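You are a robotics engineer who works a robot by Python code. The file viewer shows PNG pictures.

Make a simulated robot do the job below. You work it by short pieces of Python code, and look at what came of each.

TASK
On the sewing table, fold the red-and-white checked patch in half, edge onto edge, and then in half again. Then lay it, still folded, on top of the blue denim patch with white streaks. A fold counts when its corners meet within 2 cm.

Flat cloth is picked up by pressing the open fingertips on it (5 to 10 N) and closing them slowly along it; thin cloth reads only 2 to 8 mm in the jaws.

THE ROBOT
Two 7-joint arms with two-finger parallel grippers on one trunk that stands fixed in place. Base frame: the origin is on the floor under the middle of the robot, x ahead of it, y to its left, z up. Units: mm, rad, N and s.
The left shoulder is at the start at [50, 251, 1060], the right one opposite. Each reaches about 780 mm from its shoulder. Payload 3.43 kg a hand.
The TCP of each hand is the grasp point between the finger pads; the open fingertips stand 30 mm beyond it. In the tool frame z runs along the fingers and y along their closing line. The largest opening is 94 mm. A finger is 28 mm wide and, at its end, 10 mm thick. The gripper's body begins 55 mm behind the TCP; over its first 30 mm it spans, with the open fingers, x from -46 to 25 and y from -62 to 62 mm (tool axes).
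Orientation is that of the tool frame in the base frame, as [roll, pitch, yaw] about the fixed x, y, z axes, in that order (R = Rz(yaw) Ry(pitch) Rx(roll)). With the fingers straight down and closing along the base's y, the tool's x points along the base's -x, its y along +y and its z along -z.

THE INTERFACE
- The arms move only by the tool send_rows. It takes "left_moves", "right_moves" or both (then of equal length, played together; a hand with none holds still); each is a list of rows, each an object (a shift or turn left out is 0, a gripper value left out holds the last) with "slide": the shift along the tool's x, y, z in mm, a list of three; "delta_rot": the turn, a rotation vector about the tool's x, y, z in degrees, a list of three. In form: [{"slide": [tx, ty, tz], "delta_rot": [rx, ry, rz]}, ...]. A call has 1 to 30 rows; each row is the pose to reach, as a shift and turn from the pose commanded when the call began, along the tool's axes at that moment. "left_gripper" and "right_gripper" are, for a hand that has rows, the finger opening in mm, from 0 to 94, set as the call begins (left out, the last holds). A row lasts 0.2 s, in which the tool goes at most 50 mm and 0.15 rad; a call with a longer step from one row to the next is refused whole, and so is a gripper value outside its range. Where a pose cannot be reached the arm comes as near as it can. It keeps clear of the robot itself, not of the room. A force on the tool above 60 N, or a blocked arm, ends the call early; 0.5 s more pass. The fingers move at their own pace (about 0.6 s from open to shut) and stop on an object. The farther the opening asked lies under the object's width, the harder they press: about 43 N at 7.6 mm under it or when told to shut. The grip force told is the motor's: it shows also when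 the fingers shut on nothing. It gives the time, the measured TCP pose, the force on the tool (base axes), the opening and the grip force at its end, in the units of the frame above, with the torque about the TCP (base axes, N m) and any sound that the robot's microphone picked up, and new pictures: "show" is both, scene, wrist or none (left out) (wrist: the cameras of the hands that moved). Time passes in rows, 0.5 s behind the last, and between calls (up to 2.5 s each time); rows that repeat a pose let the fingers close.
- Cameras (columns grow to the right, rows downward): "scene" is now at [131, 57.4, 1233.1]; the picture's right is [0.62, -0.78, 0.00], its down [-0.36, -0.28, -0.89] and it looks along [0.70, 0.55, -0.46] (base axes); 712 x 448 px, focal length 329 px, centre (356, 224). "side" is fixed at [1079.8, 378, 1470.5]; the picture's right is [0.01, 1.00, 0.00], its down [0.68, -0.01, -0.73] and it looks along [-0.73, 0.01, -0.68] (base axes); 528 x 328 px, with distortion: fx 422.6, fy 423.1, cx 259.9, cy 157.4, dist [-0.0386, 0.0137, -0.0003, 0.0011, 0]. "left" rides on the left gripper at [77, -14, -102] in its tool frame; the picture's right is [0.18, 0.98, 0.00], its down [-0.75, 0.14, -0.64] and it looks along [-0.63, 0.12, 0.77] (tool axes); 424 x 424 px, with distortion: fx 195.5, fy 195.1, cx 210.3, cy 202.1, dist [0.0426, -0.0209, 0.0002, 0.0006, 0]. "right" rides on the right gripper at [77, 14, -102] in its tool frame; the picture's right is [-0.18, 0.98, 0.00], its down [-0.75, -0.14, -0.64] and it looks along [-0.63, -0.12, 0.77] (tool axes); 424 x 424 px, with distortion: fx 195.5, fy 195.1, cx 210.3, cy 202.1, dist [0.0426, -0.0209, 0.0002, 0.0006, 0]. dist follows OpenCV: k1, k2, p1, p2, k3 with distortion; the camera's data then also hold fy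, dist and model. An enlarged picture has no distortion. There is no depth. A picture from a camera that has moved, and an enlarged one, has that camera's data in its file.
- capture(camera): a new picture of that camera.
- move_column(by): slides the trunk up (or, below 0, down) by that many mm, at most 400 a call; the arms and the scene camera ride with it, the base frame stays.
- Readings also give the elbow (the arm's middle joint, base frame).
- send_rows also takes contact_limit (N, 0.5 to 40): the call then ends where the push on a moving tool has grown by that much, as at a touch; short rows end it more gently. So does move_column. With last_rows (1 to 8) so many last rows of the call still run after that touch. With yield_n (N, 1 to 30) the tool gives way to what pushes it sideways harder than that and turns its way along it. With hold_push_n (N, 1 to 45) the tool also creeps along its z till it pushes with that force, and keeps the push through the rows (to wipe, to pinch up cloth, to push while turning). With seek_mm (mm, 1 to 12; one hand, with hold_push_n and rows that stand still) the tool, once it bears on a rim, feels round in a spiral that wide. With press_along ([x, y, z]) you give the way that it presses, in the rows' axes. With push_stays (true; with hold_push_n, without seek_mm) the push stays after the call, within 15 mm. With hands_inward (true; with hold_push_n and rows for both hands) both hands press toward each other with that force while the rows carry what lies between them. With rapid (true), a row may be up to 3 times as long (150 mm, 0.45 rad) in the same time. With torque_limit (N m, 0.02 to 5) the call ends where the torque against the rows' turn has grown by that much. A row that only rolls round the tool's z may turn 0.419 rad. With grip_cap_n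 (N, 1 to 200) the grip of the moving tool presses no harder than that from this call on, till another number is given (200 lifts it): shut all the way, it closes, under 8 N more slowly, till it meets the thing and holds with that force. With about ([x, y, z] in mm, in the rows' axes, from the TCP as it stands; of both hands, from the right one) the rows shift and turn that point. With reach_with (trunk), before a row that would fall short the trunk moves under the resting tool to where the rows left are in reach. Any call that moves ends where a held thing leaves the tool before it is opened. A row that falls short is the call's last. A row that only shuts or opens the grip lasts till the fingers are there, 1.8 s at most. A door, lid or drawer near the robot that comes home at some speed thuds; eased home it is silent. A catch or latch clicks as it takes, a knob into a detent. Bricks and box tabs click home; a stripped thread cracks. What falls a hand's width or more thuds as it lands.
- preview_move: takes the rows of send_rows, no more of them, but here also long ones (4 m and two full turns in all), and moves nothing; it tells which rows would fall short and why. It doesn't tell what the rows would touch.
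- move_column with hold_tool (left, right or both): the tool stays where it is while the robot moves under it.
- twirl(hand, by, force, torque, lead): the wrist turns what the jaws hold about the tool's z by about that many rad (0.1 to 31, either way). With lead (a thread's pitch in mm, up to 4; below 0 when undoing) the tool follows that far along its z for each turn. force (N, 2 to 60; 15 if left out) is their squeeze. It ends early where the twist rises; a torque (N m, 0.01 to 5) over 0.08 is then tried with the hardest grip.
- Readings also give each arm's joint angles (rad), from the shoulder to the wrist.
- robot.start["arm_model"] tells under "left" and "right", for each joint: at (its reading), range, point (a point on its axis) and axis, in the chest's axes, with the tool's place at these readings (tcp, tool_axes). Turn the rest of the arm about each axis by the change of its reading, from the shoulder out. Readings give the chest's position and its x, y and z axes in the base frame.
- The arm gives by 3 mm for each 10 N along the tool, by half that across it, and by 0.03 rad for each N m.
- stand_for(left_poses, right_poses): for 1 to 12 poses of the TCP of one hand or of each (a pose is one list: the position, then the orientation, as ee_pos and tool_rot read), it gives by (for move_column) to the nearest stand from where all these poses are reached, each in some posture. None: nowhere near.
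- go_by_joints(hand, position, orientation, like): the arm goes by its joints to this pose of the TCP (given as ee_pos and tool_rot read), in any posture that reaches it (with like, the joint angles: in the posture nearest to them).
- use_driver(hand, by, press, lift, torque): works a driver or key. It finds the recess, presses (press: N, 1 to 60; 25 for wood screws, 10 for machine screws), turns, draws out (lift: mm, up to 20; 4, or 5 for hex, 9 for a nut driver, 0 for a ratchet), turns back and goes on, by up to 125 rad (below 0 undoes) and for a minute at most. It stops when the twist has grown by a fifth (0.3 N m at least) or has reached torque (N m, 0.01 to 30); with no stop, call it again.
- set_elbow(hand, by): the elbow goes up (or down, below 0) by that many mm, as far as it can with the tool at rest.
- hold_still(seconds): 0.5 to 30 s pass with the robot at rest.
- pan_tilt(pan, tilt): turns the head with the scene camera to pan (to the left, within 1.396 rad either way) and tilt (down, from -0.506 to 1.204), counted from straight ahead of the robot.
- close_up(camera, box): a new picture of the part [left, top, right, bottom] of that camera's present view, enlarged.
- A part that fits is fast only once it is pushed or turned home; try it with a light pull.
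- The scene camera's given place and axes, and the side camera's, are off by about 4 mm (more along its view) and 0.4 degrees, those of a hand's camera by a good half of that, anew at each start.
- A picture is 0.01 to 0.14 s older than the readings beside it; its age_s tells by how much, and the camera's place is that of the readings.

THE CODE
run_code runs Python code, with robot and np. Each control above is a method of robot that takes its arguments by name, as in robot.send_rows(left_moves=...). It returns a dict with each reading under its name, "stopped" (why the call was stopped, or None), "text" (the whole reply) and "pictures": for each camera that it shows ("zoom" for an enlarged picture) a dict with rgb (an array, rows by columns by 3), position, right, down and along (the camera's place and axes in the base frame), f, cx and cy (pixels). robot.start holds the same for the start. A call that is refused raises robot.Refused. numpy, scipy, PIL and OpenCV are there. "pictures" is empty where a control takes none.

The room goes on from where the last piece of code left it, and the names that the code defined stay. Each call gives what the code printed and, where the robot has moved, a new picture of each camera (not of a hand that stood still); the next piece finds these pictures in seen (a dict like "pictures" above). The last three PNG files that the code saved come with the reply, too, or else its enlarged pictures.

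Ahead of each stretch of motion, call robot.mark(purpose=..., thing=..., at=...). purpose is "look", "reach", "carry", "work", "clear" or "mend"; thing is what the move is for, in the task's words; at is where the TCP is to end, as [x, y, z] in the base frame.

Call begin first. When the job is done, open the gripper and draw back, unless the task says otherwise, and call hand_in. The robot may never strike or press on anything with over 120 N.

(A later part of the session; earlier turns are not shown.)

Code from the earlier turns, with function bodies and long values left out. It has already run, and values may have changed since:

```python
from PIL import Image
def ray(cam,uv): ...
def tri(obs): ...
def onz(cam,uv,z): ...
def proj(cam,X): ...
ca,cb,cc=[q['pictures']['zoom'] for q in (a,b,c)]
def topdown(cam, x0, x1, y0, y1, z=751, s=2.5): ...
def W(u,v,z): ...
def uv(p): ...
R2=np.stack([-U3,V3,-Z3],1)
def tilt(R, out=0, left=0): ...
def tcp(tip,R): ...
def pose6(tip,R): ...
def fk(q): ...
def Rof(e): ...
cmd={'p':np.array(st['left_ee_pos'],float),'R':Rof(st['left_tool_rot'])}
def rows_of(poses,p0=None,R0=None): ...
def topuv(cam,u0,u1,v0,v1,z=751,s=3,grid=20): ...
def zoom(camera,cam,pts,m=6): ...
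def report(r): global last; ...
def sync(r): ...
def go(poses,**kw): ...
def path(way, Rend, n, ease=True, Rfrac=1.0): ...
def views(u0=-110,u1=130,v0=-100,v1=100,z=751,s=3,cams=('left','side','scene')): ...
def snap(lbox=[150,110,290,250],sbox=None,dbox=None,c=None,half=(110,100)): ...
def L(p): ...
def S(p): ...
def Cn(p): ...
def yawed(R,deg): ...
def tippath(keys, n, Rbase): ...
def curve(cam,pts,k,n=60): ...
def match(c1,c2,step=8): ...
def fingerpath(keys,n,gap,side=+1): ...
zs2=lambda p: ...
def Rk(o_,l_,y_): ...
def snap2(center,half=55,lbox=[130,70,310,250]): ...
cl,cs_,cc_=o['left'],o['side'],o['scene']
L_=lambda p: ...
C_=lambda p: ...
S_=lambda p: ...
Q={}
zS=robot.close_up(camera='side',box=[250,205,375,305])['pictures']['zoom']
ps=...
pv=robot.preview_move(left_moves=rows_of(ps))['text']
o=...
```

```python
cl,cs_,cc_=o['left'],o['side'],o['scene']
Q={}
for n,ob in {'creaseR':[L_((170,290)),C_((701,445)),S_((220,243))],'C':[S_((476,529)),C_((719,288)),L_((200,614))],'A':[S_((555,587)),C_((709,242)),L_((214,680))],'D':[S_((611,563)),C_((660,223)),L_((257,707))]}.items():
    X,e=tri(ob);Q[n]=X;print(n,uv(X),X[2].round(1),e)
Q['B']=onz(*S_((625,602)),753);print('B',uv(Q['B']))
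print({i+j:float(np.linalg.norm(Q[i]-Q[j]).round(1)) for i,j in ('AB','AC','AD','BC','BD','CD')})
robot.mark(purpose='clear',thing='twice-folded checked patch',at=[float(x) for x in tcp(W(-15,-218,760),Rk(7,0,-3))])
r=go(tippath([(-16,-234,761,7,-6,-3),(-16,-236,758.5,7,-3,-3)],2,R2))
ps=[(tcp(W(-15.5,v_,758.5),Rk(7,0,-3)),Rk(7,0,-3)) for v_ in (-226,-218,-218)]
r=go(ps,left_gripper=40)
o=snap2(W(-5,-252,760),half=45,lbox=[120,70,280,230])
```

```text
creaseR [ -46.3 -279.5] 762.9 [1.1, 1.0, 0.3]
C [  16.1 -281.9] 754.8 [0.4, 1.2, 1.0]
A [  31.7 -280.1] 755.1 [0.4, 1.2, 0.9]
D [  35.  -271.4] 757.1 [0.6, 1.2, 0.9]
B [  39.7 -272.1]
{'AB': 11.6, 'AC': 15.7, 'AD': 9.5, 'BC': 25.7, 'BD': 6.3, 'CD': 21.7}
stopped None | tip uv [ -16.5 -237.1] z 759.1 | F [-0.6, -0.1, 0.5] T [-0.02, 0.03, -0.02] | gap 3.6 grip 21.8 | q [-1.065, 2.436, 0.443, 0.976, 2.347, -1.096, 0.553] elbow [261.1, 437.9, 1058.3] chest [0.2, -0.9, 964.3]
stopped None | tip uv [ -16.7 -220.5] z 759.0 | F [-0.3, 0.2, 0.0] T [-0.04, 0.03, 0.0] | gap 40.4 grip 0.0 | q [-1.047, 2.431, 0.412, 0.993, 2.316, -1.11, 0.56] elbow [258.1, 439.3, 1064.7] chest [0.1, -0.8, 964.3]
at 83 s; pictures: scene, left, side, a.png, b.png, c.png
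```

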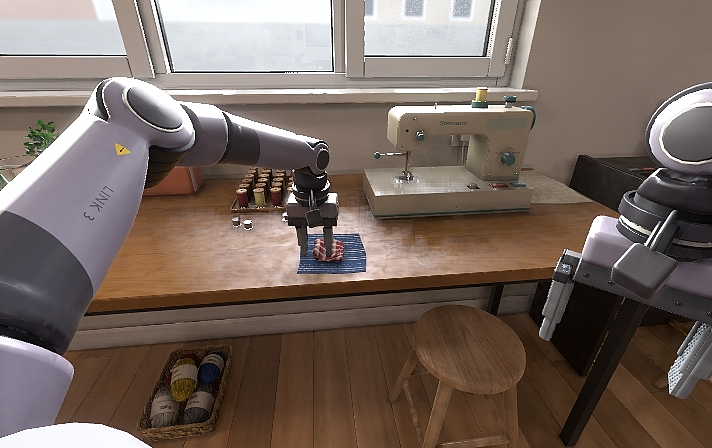

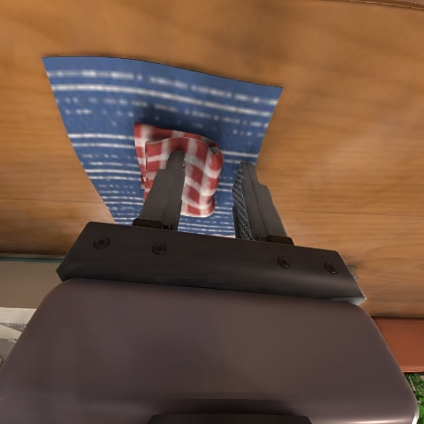

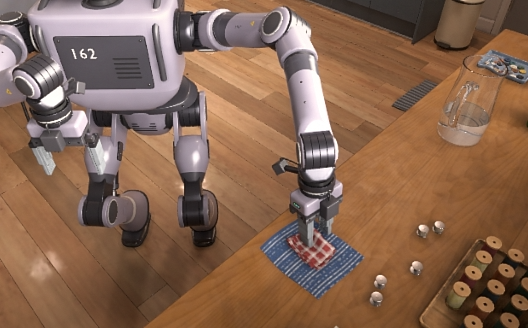

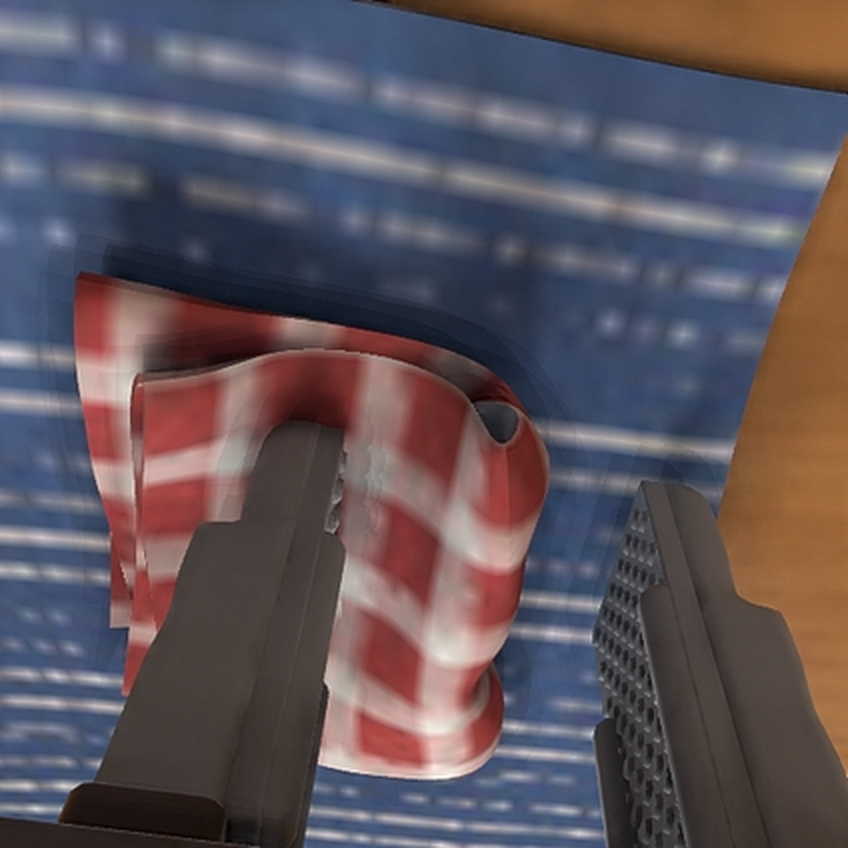

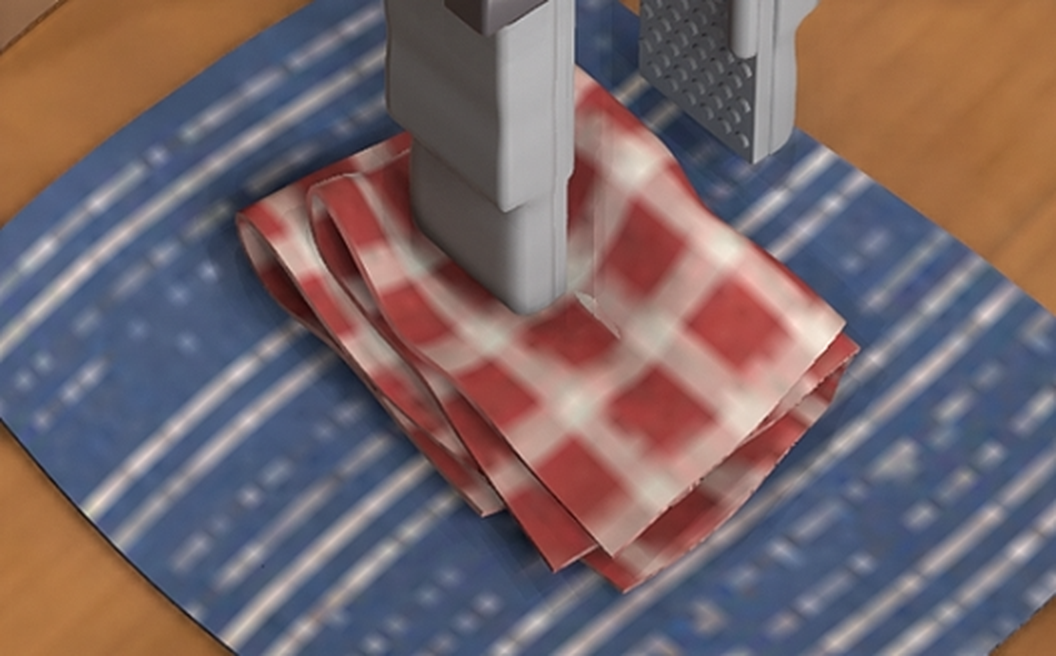

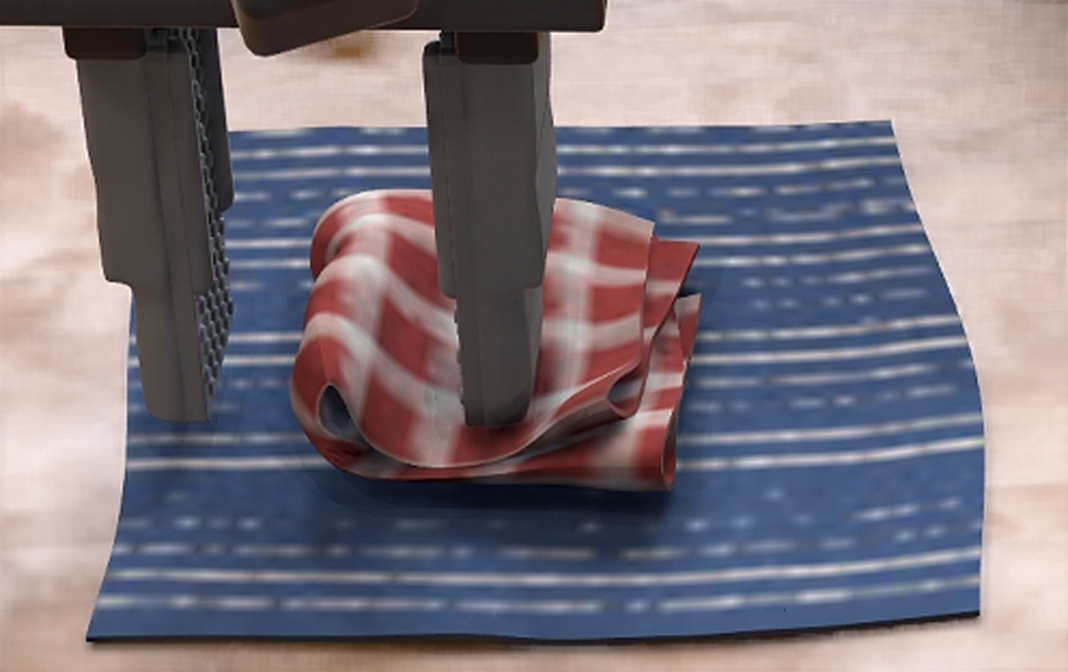

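```python
sync(last)
ps=fingerpath([(-15.7,-200.5,759,7,0,-3),(-16,-201,782,7,-2,-3),(-22,-232,800,5,-7,-3),(-33,-274,792,3,-12,-3)],11,40)
robot.mark(purpose='mend',thing='lower crease of the checked patch',at=[float(x) for x in ps[-1][0]])
pv=robot.preview_move(left_moves=rows_of(ps+fingerpath([(-33,-274,792,3,-12,-3),(-33,-277,758,3,-12,-3),(-50,-277,758,3,-12,-3)],4,40)))['text'];print(pv)
if 'every row' in pv:
    r=go(ps)
    o=snap2(W(-5,-245,760),half=45,lbox=[190,90,370,270])
```

```text
every row is in reach
stopped None | tip uv [ -34.4 -292. ] z 796.8 | F [-0.2, -0.1, -0.8] T [-0.01, -0.01, 0.01] | gap 40.4 grip 0.0 | q [-1.089, 2.449, 0.621, 0.909, 2.405, -1.199, 0.559] elbow [265.2, 431.9, 1059.7] chest [0.1, -0.8, 964.8]
at 86 s; pictures: scene, left, side, a.png, b.png, c.png
```

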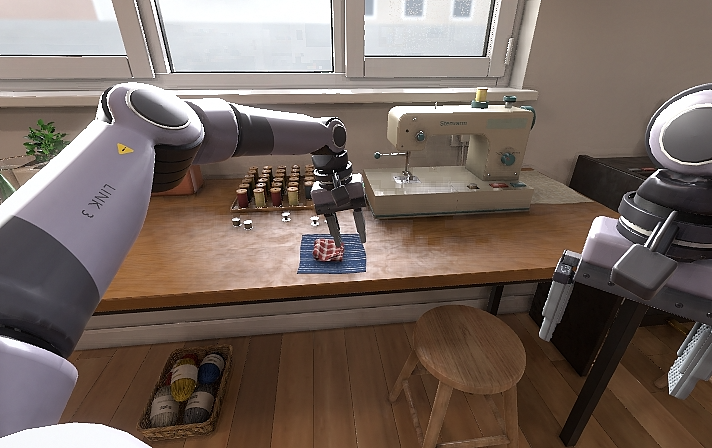

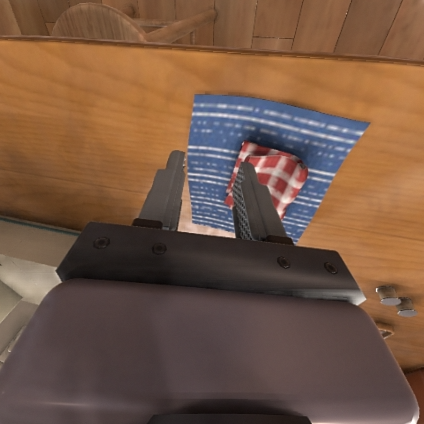

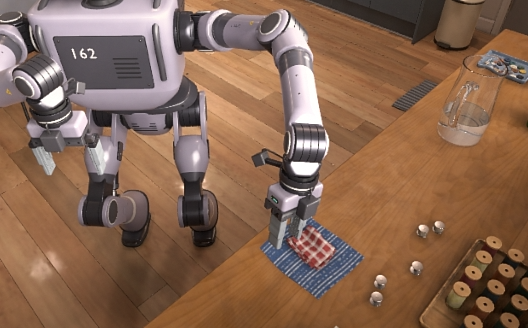

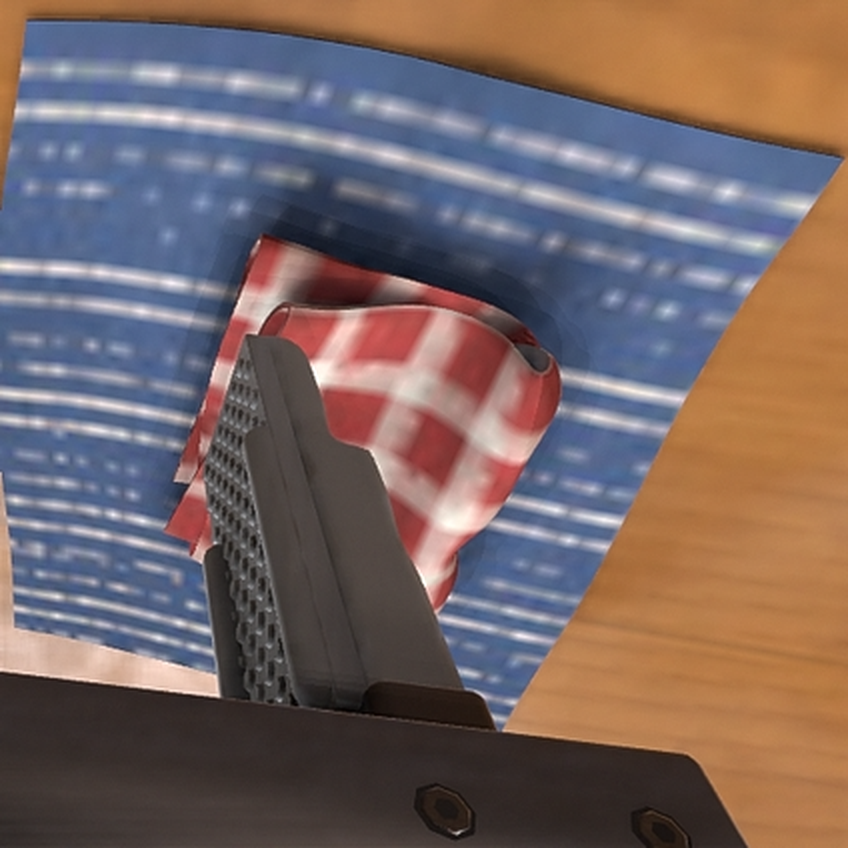

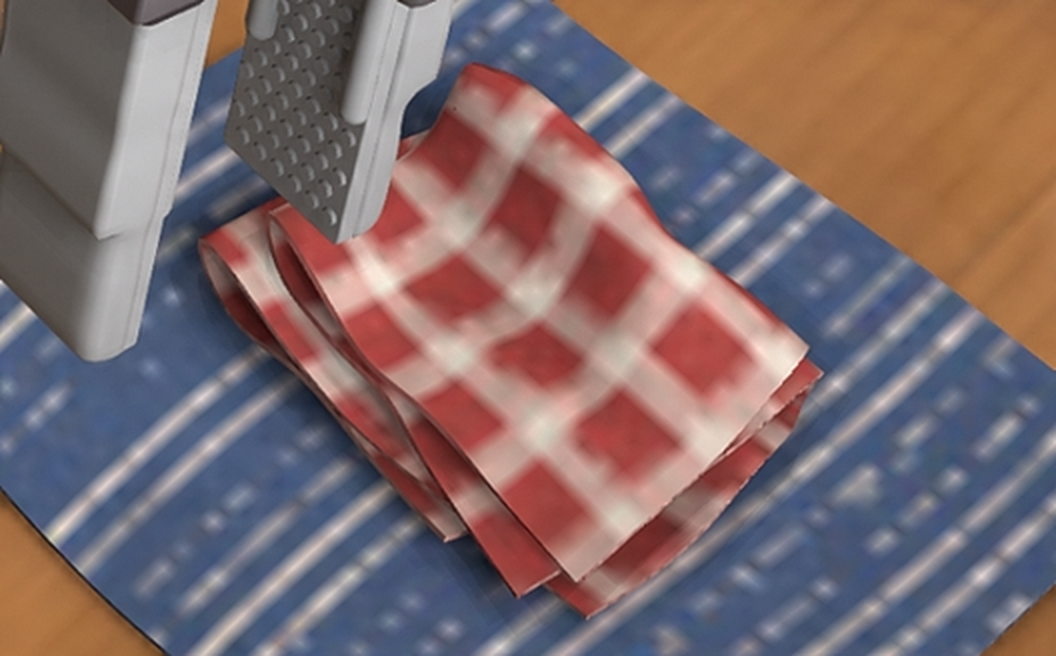

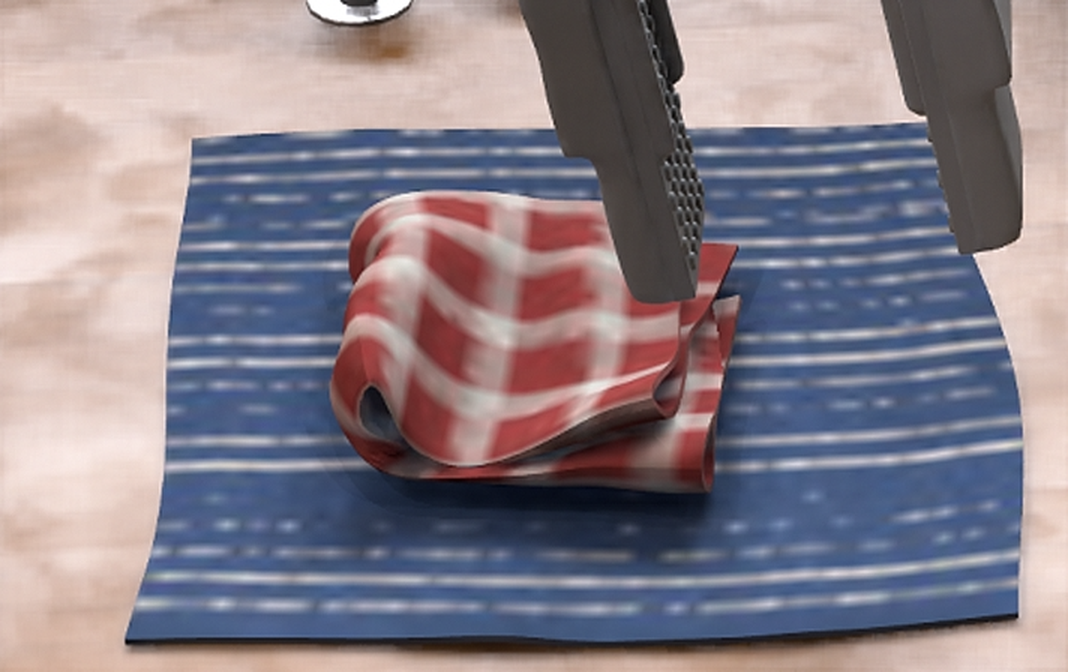

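```python
cl,cs_,cc_=o['left'],o['side'],o['scene']
R=Rof(last['left_tool_rot']);p=np.array(last['left_ee_pos'])
for x_ in (14,-14):
    X=p+R@[x_,20.2,30];print('finger corner',uv(X),X[2].round(1),proj(cl,X)*2,proj(cs_,X)*2,proj(cc_,X)*1.5)
L_=lambda p:L((p[0],p[1]-15)); C_=lambda p:Cn((p[0]+12,p[1]-9)); S_=lambda p:S((p[0],p[1]+2))
Q={}
for n,ob in {'E':[L_((278,305)),C_((660,402)),S_((276,208))],'creaseR':[L_((262,238)),C_((712,455)),S_((199,246))],'C':[S_((445,542)),C_((739,294)),L_((174,483))],'A':[S_((518,597)),C_((738,245)),L_((164,531))],'D':[S_((577,583)),L_((190,554))],'bendtop':[S_((472,64)),C_((370,385)),L_((541,375))],'tubetop':[S_((235,262)),C_((716,418))]}.items():
    X,e=tri(ob);Q[n]=X;print(n,uv(X),X[2].round(1),e)
Q['B']=onz(*S_((588,620)),753);print('B',uv(Q['B']))
print({i+j:float(np.linalg.norm(Q[i]-Q[j]).round(1)) for i,j in ('AB','AC','AD','BC','BD','CD')})
Image.fromarray(np.hstack([topuv(z_,-65,55,-300,-190,z=760,s=5.5,grid=10) for z_ in (cl,cs_,cc_)])).save('a.png')
zS=robot.close_up(camera='side',box=[284,230,318,268])['pictures']['zoom']
Image.fromarray(zS['rgb']).resize((1056,656),Image.LANCZOS).save('b.png')
```

```text
finger corner [ -47.3 -271.7] 791.9 [[252.9 311.7]] [[223.  133.6]] [[693.6 289.6]]
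finger corner [ -19.4 -272.9] 793.3 [[206.8 456.6]] [[338.1 240.8]] [[703.9 193.5]]
E [ -41.6 -266.6] 770.6 [1.1, 1.6, 2.5]
creaseR [ -48.6 -274.6] 762.9 [1.5, 1.5, 0.4]
C [  14.9 -279.2] 754.7 [0.2, 0.8, 0.9]
A [  29.6 -278.6] 755.7 [0.7, 1.2, 1.2]
D [  34. -270.] 755.5 [0.9, 0.9]
bendtop [ -40.5 -220.8] 772.9 [1.1, 0.5, 0.7]
tubetop [ -40.5 -275.4] 765.9 [1.4, 1.4]
B [  39.  -271.2]
{'AB': 12.3, 'AC': 14.8, 'AD': 9.7, 'BC': 25.5, 'BD': 5.8, 'CD': 21.2}
at 86 s; pictures: a.png, b.png
```

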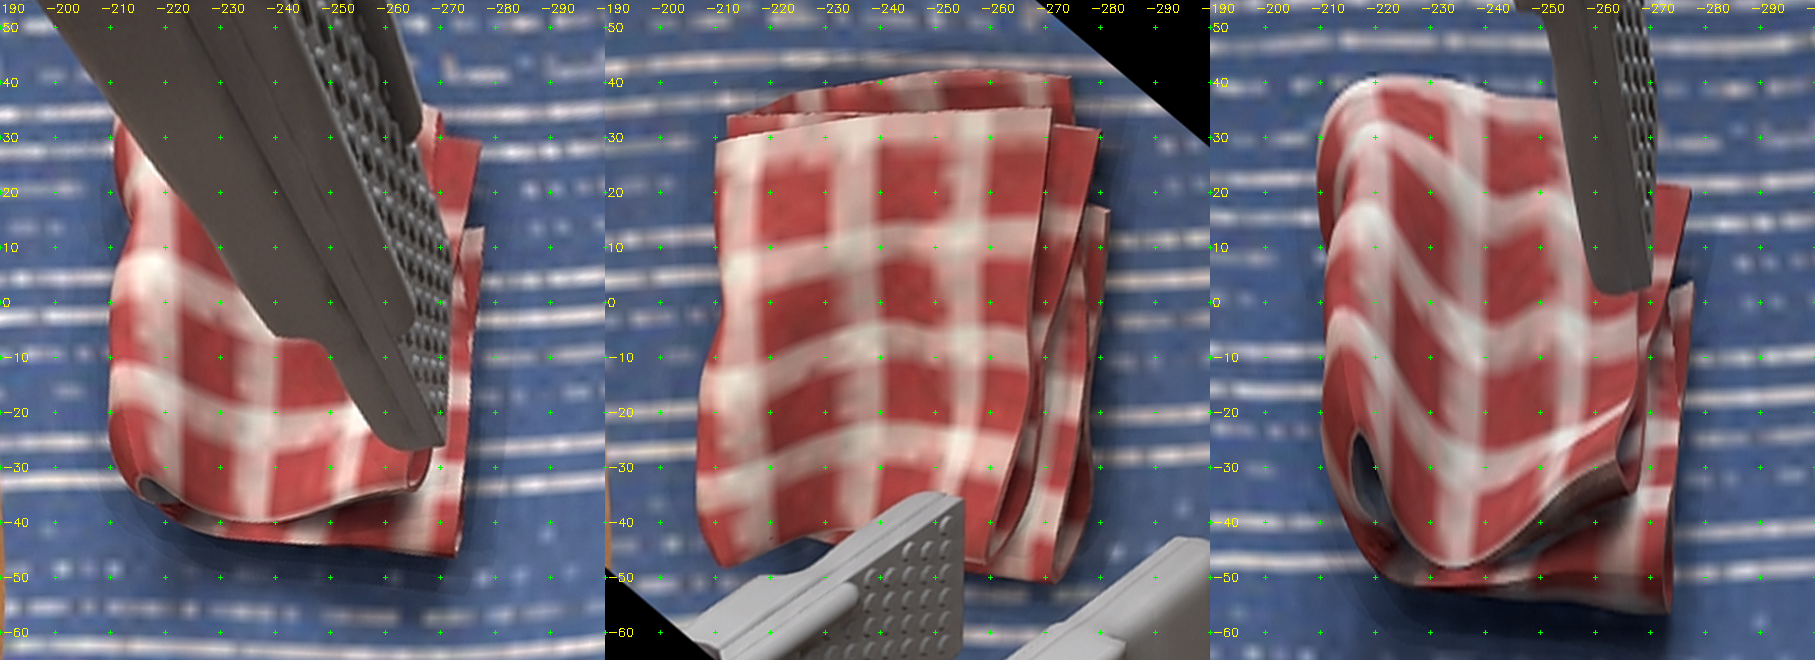

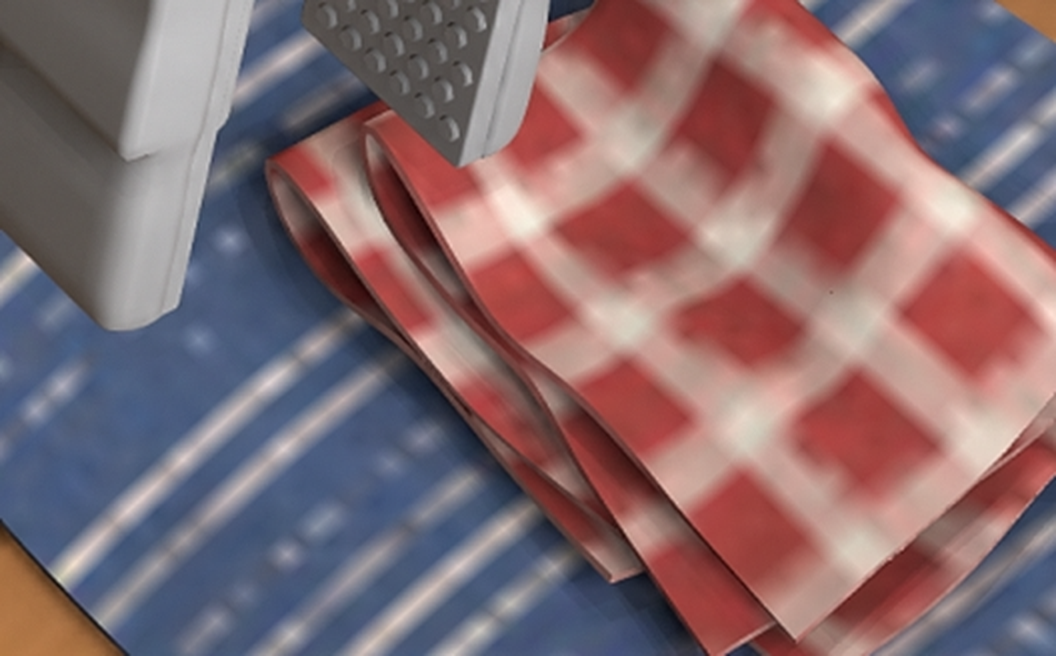

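```python
sync(last)
R=cmd['R'];f=cmd['p']+R@[0,20.2,30]
ps=fingerpath([(*uv(f),f[2],3,-12,-3),(-34.5,-278,775,2,-10,-3),(-35,-278,759.8,2,-9,-3)],6,40.4)
ps+=fingerpath([(-35,-278,759.8,2,-9,-3),(-45,-279,759.8,2,-9,-3)],6,40.4)
pv=robot.preview_move(left_moves=rows_of(ps))['text'];print(pv)
if 'every row' in pv:
    r=go(ps)
    R=Rof(last['left_tool_rot']);f=np.array(last['left_ee_pos'])+R@[0,20.2,30];print(uv(f),f[2])
    o=snap2(W(-5,-245,760),half=45,lbox=[170,90,350,270])
```

```text
every row is in reach
stopped None | tip uv [ -45.7 -298.6] z 763.0 | F [0.2, 0.1, -0.3] T [-0.02, 0.01, 0.02] | gap 40.4 grip 0.1 | q [-1.131, 2.464, 0.604, 0.962, 2.381, -1.141, 0.607] elbow [273.0, 427.0, 1052.9] chest [0.1, -0.8, 964.8]
[ -44.7 -278.6] 759.7684611063719
at 88 s; pictures: scene, left, side, a.png, b.png, c.png
```

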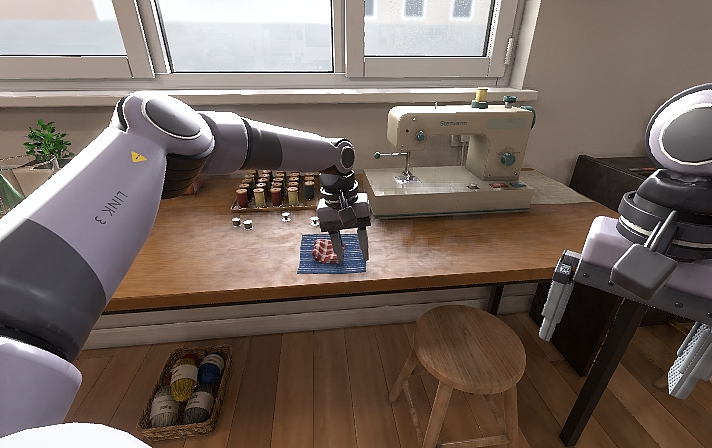

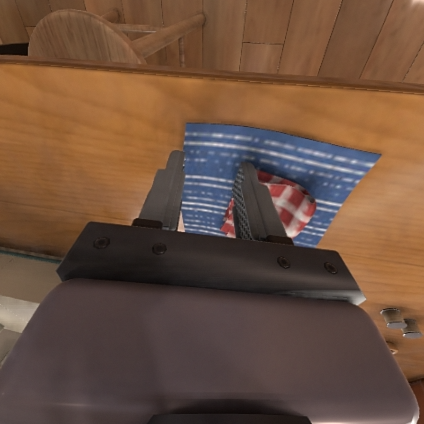

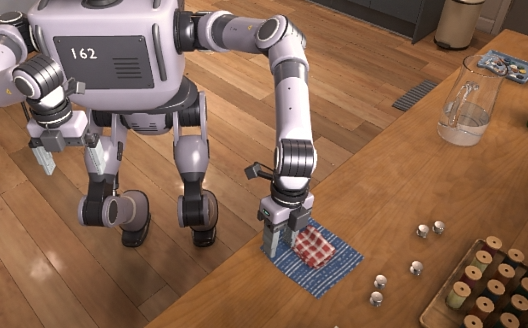

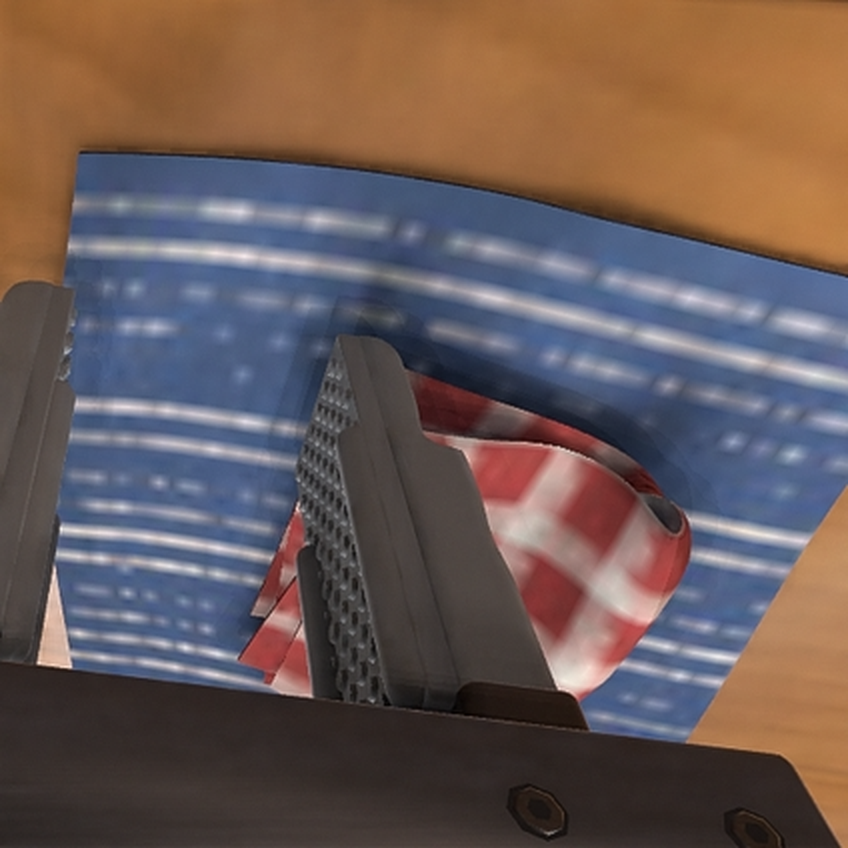

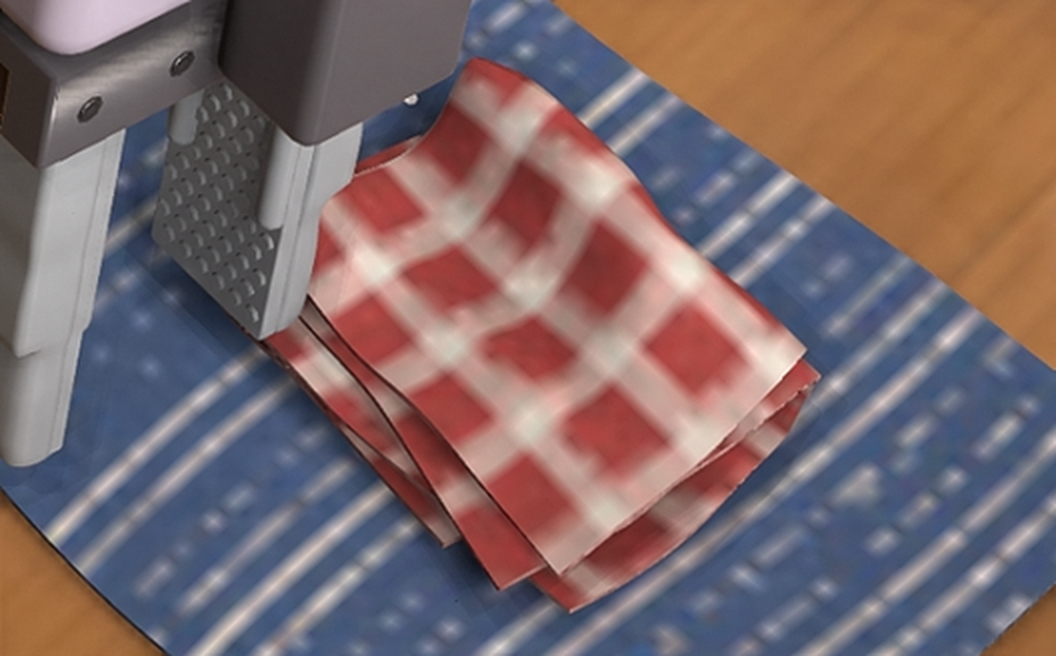

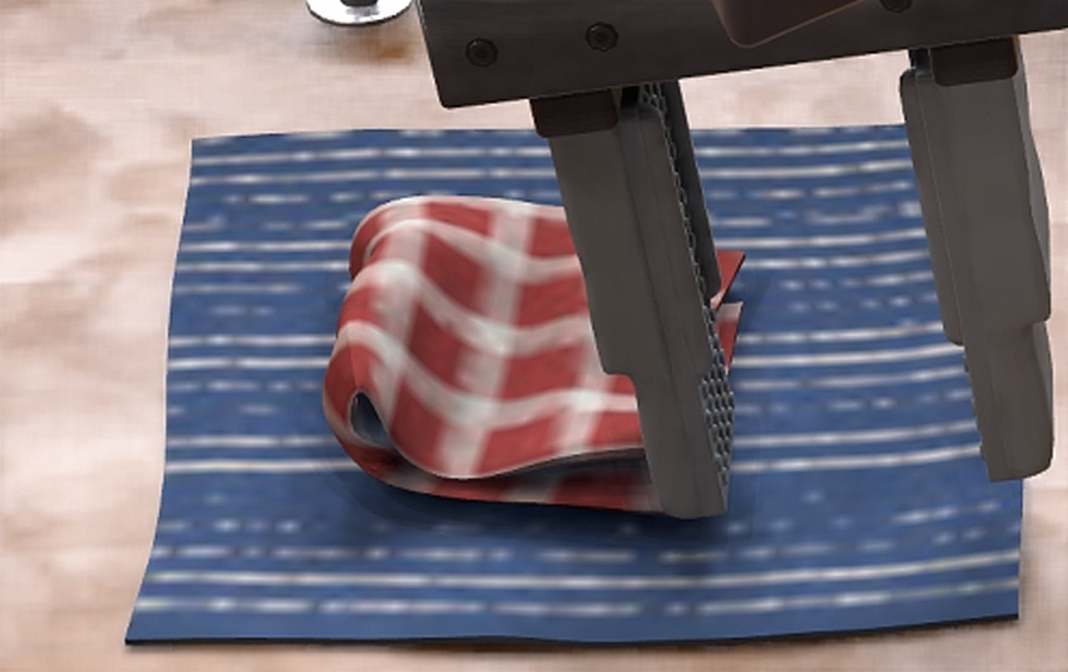

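```python
def corners(px,zs_={'A':755.5,'B':753,'C':753.5,'D':756.5}):
    Q={k:onz(o['side'],(p[0]/2,(p[1]+2)/2),zs_[k]) for k,p in px.items()}
    print({k:uv(q).round(1).tolist() for k,q in Q.items()})
    print({i+j:float(np.linalg.norm(Q[i]-Q[j]).round(1)) for i,j in ('AB','AC','AD','BC','BD','CD') if i in Q and j in Q})
corners({'A':(499,591),'B':(570,612),'C':(443,548),'D':(557,575)})
ps=fingerpath([(-45,-279,759.8,2,-9,-3),(-45,-278.8,757.6,1,-9,-3)],1,40.4)
ps+=fingerpath([(-45,-278.8,757.6,1,-9,-3),(-54,-279.5,757.4,0,-9,-3)],5,40.4)
pv=robot.preview_move(left_moves=rows_of(ps))['text'];print(pv)
if 'every row' in pv:
    r=go(ps)
    R=Rof(last['left_tool_rot']);f=np.array(last['left_ee_pos'])+R@[0,20.2,30];print(uv(f),f[2])
    o=snap2(W(-5,-245,760),half=45,lbox=[170,90,350,270])
```

```text
{'A': [27.2, -279.5], 'B': [36.2, -272.4], 'C': [15.1, -279.7], 'D': [31.5, -270.9]}
{'AB': 11.7, 'AC': 12.3, 'AD': 9.6, 'BC': 22.3, 'BD': 6.0, 'CD': 18.8}
every row is in reach
stopped None | tip uv [ -54.1 -299.2] z 760.0 | F [0.3, -0.5, 1.2] T [-0.04, -0.04, 0.04] | gap 40.4 grip 0.1 | q [-1.133, 2.463, 0.609, 0.974, 2.391, -1.162, 0.609] elbow [273.0, 427.0, 1052.9] chest [0.1, -0.8, 964.8]
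[ -53.  -279.3] 756.7114981182282
at 90 s; pictures: scene, left, side, a.png, b.png, c.png
```

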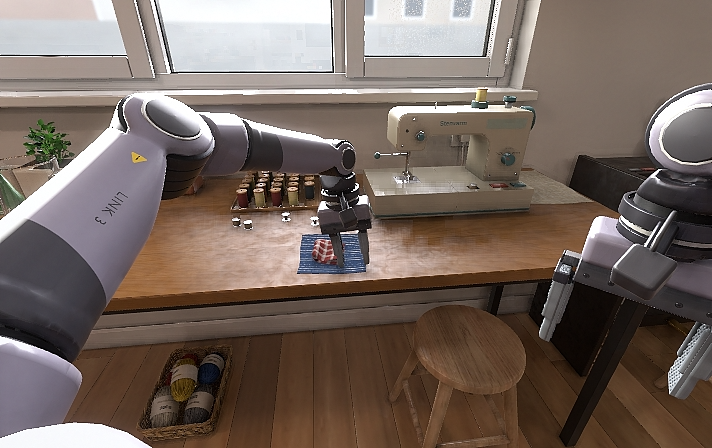

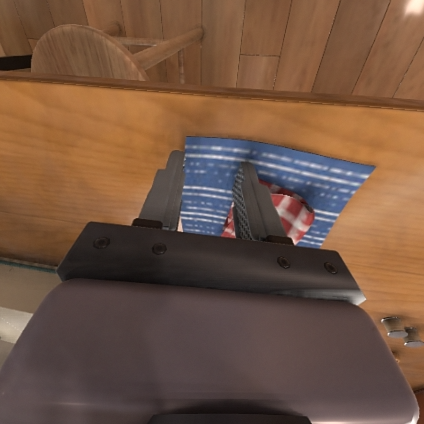

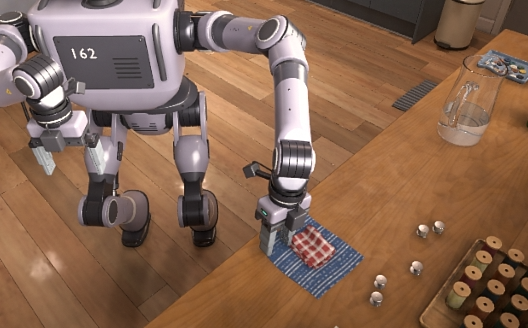

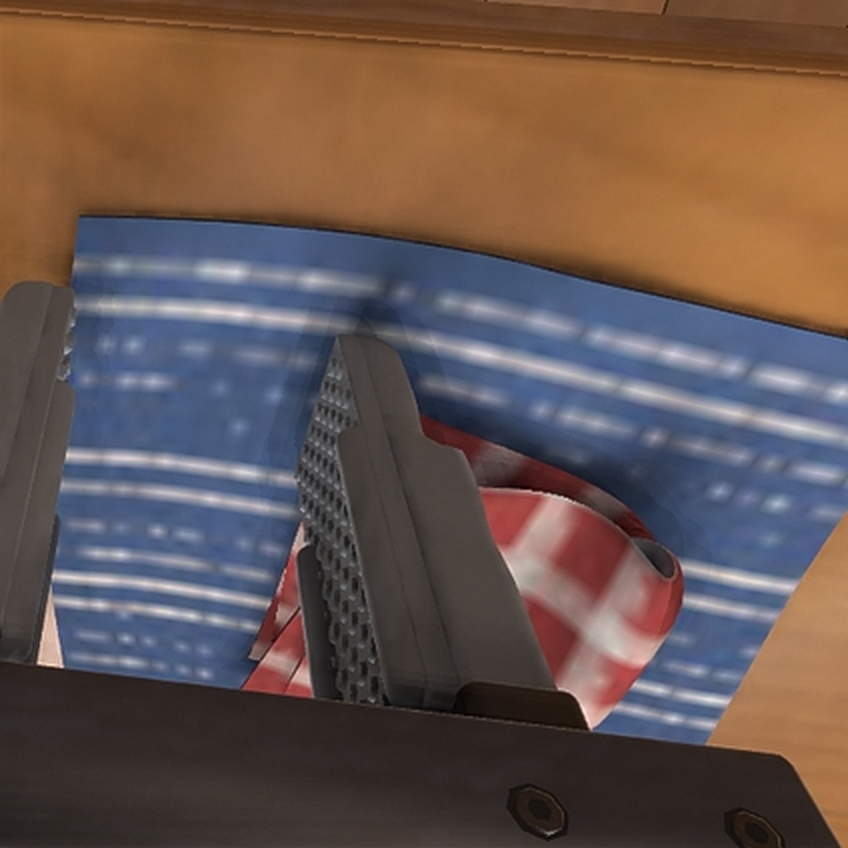

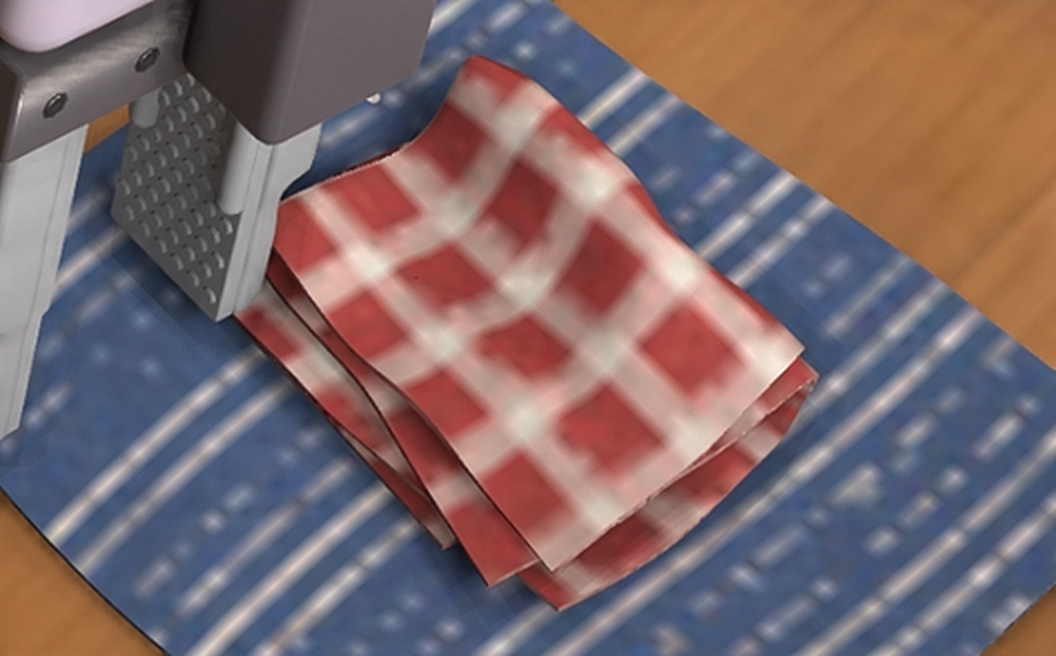

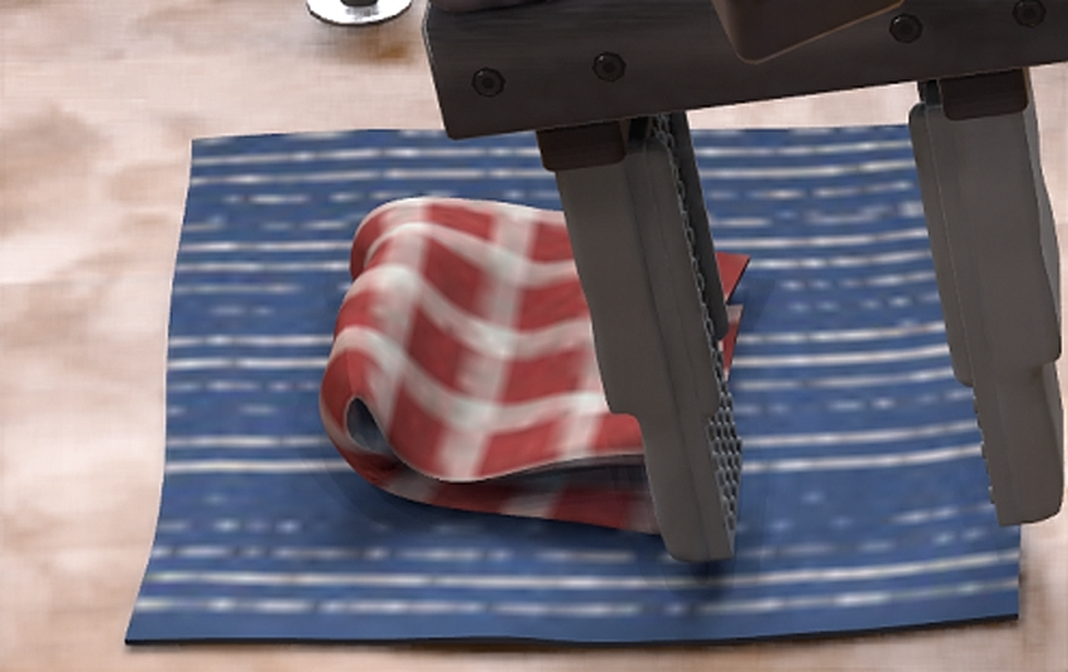

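```python
corners({'A':(489,588),'B':(558,610),'C':(444,550),'D':(550,571)})
ps=fingerpath([(-54,-279.5,757.4,0,-9,-3),(-53,-281,770,1,-9,-3),(-44,-278,781,2,-8,-3),(-31,-272,780,2,-6,-3)],7,40.4)
pv=robot.preview_move(left_moves=rows_of(ps))['text'];print(pv)
if 'every row' in pv:
    r=go(ps)
    o=snap2(W(-5,-245,760),half=45,lbox=[170,90,350,270])
```

```text
{'A': [25.8, -280.3], 'B': [34.7, -273.5], 'C': [15.5, -279.8], 'D': [30.3, -271.3]}
{'AB': 11.4, 'AC': 10.6, 'AD': 10.1, 'BC': 20.2, 'BD': 6.1, 'CD': 17.3}
every row is in reach
stopped None | tip uv [ -30.8 -291.5] z 781.6 | F [-0.4, -0.6, 1.1] T [0.01, 0.01, 0.0] | gap 40.4 grip 0.0 | q [-1.154, 2.517, 0.616, 0.819, 2.384, -1.258, 0.559] elbow [282.9, 414.1, 1049.4] chest [0.2, -0.8, 964.8]
at 91 s; pictures: scene, left, side, a.png, b.png, c.png
```

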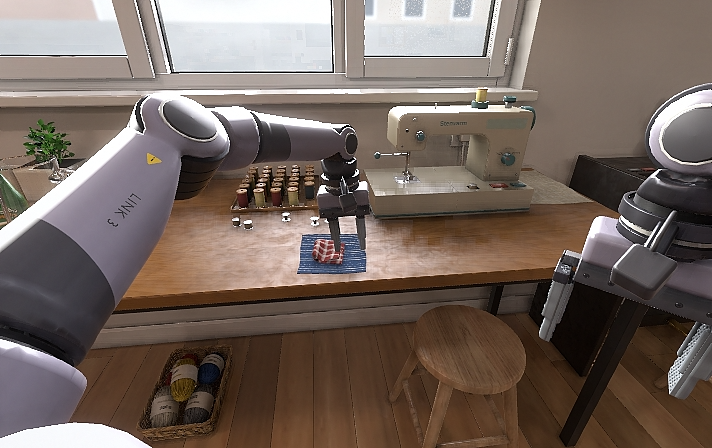

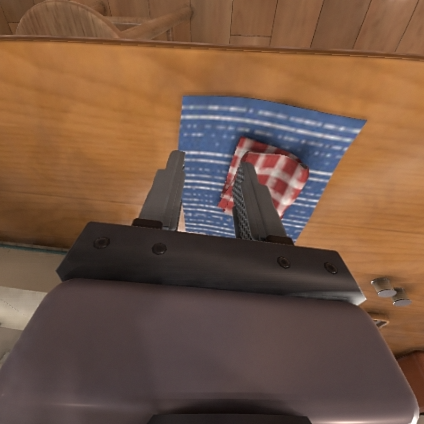

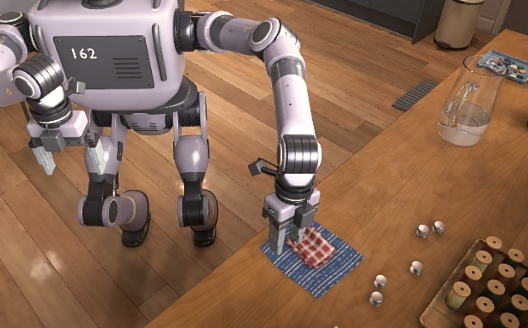

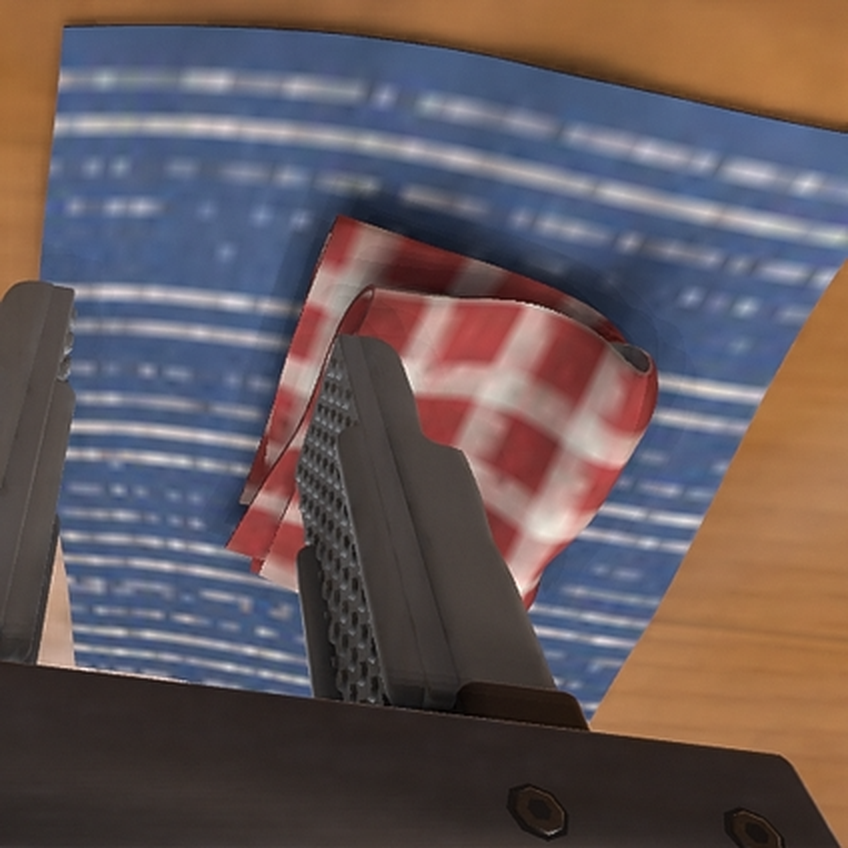

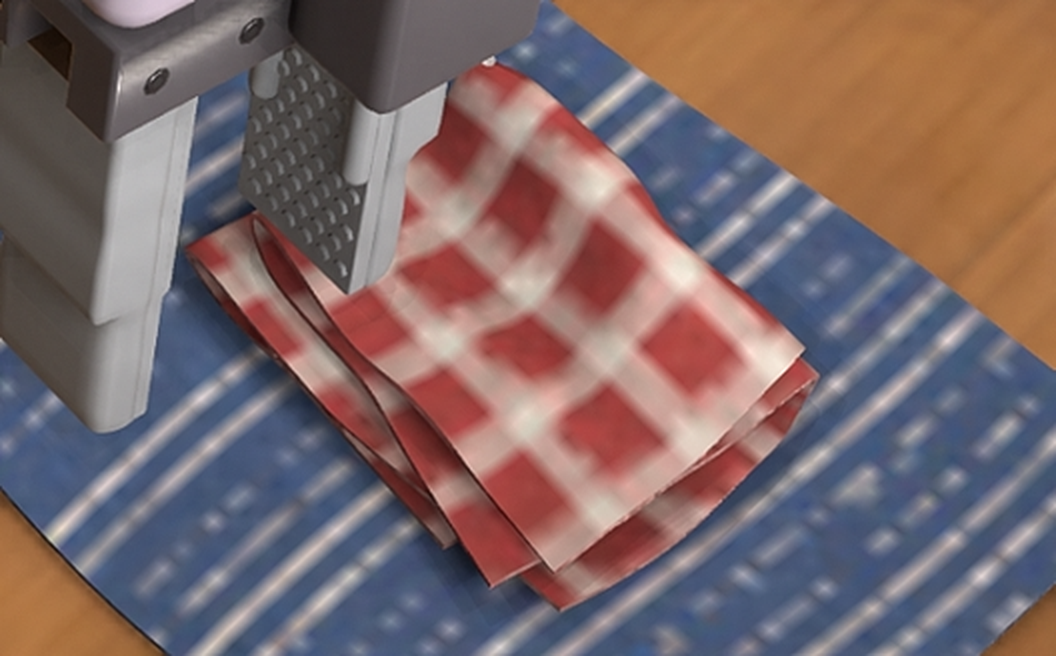

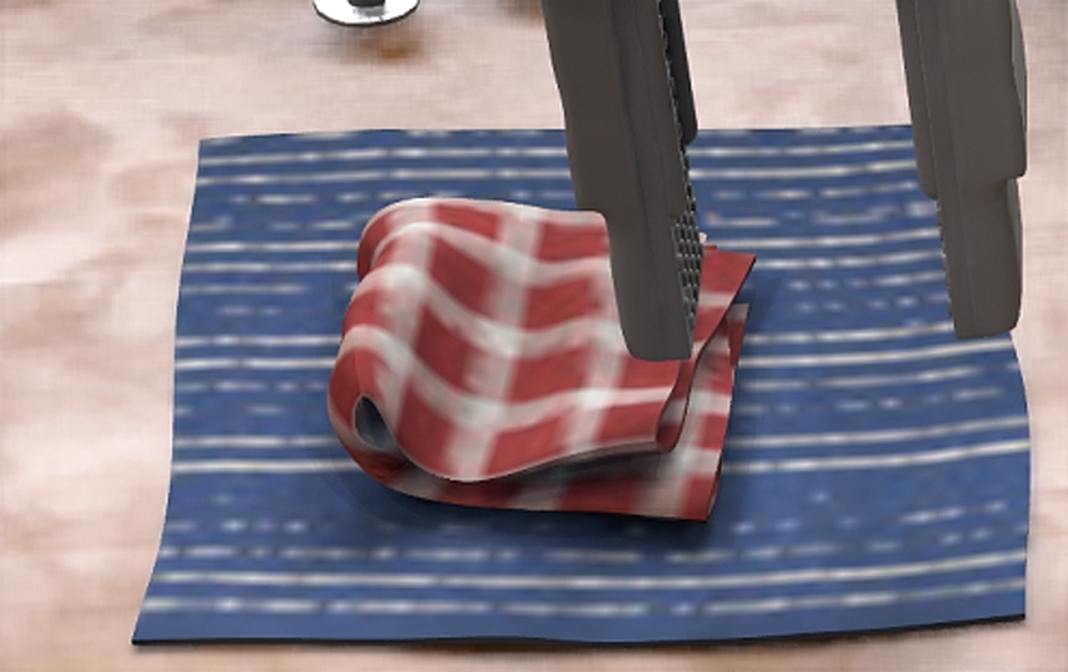

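```python
corners({'A':(492,589),'B':(560,610),'C':(444,550),'D':(552,571)})
ps=fingerpath([(-31,-272,780,2,-6,-3),(-32,-271,759,1.5,-8,-3)],4,40.4)
ps+=fingerpath([(-32,-271,759,1.5,-8,-3),(-44,-272.5,758.8,1,-8,-3)],7,40.4)
pv=robot.preview_move(left_moves=rows_of(ps))['text'];print(pv)
if 'every row' in pv:
    r=go(ps)
    R=Rof(last['left_tool_rot']);f=np.array(last['left_ee_pos'])+R@[0,20.2,30];print(uv(f),f[2])
    o=snap2(W(-5,-245,760),half=45,lbox=[170,90,350,270])
```

```text
{'A': [26.3, -280.1], 'B': [34.9, -273.3], 'C': [15.5, -279.8], 'D': [30.5, -271.0]}
{'AB': 11.3, 'AC': 11.0, 'AD': 10.0, 'BC': 20.5, 'BD': 6.1, 'CD': 17.6}
every row is in reach
stopped None | tip uv [ -45.1 -290.8] z 759.8 | F [0.2, 0.3, 0.4] T [0.06, -0.04, -0.02] | gap 40.4 grip 0.0 | q [-1.152, 2.468, 0.618, 0.927, 2.377, -1.18, 0.59] elbow [276.7, 425.8, 1052.1] chest [0.1, -0.9, 966.2]
[ -44.  -270.8] 756.9253216012415
at 94 s; pictures: scene, left, side, a.png, b.png, c.png
```

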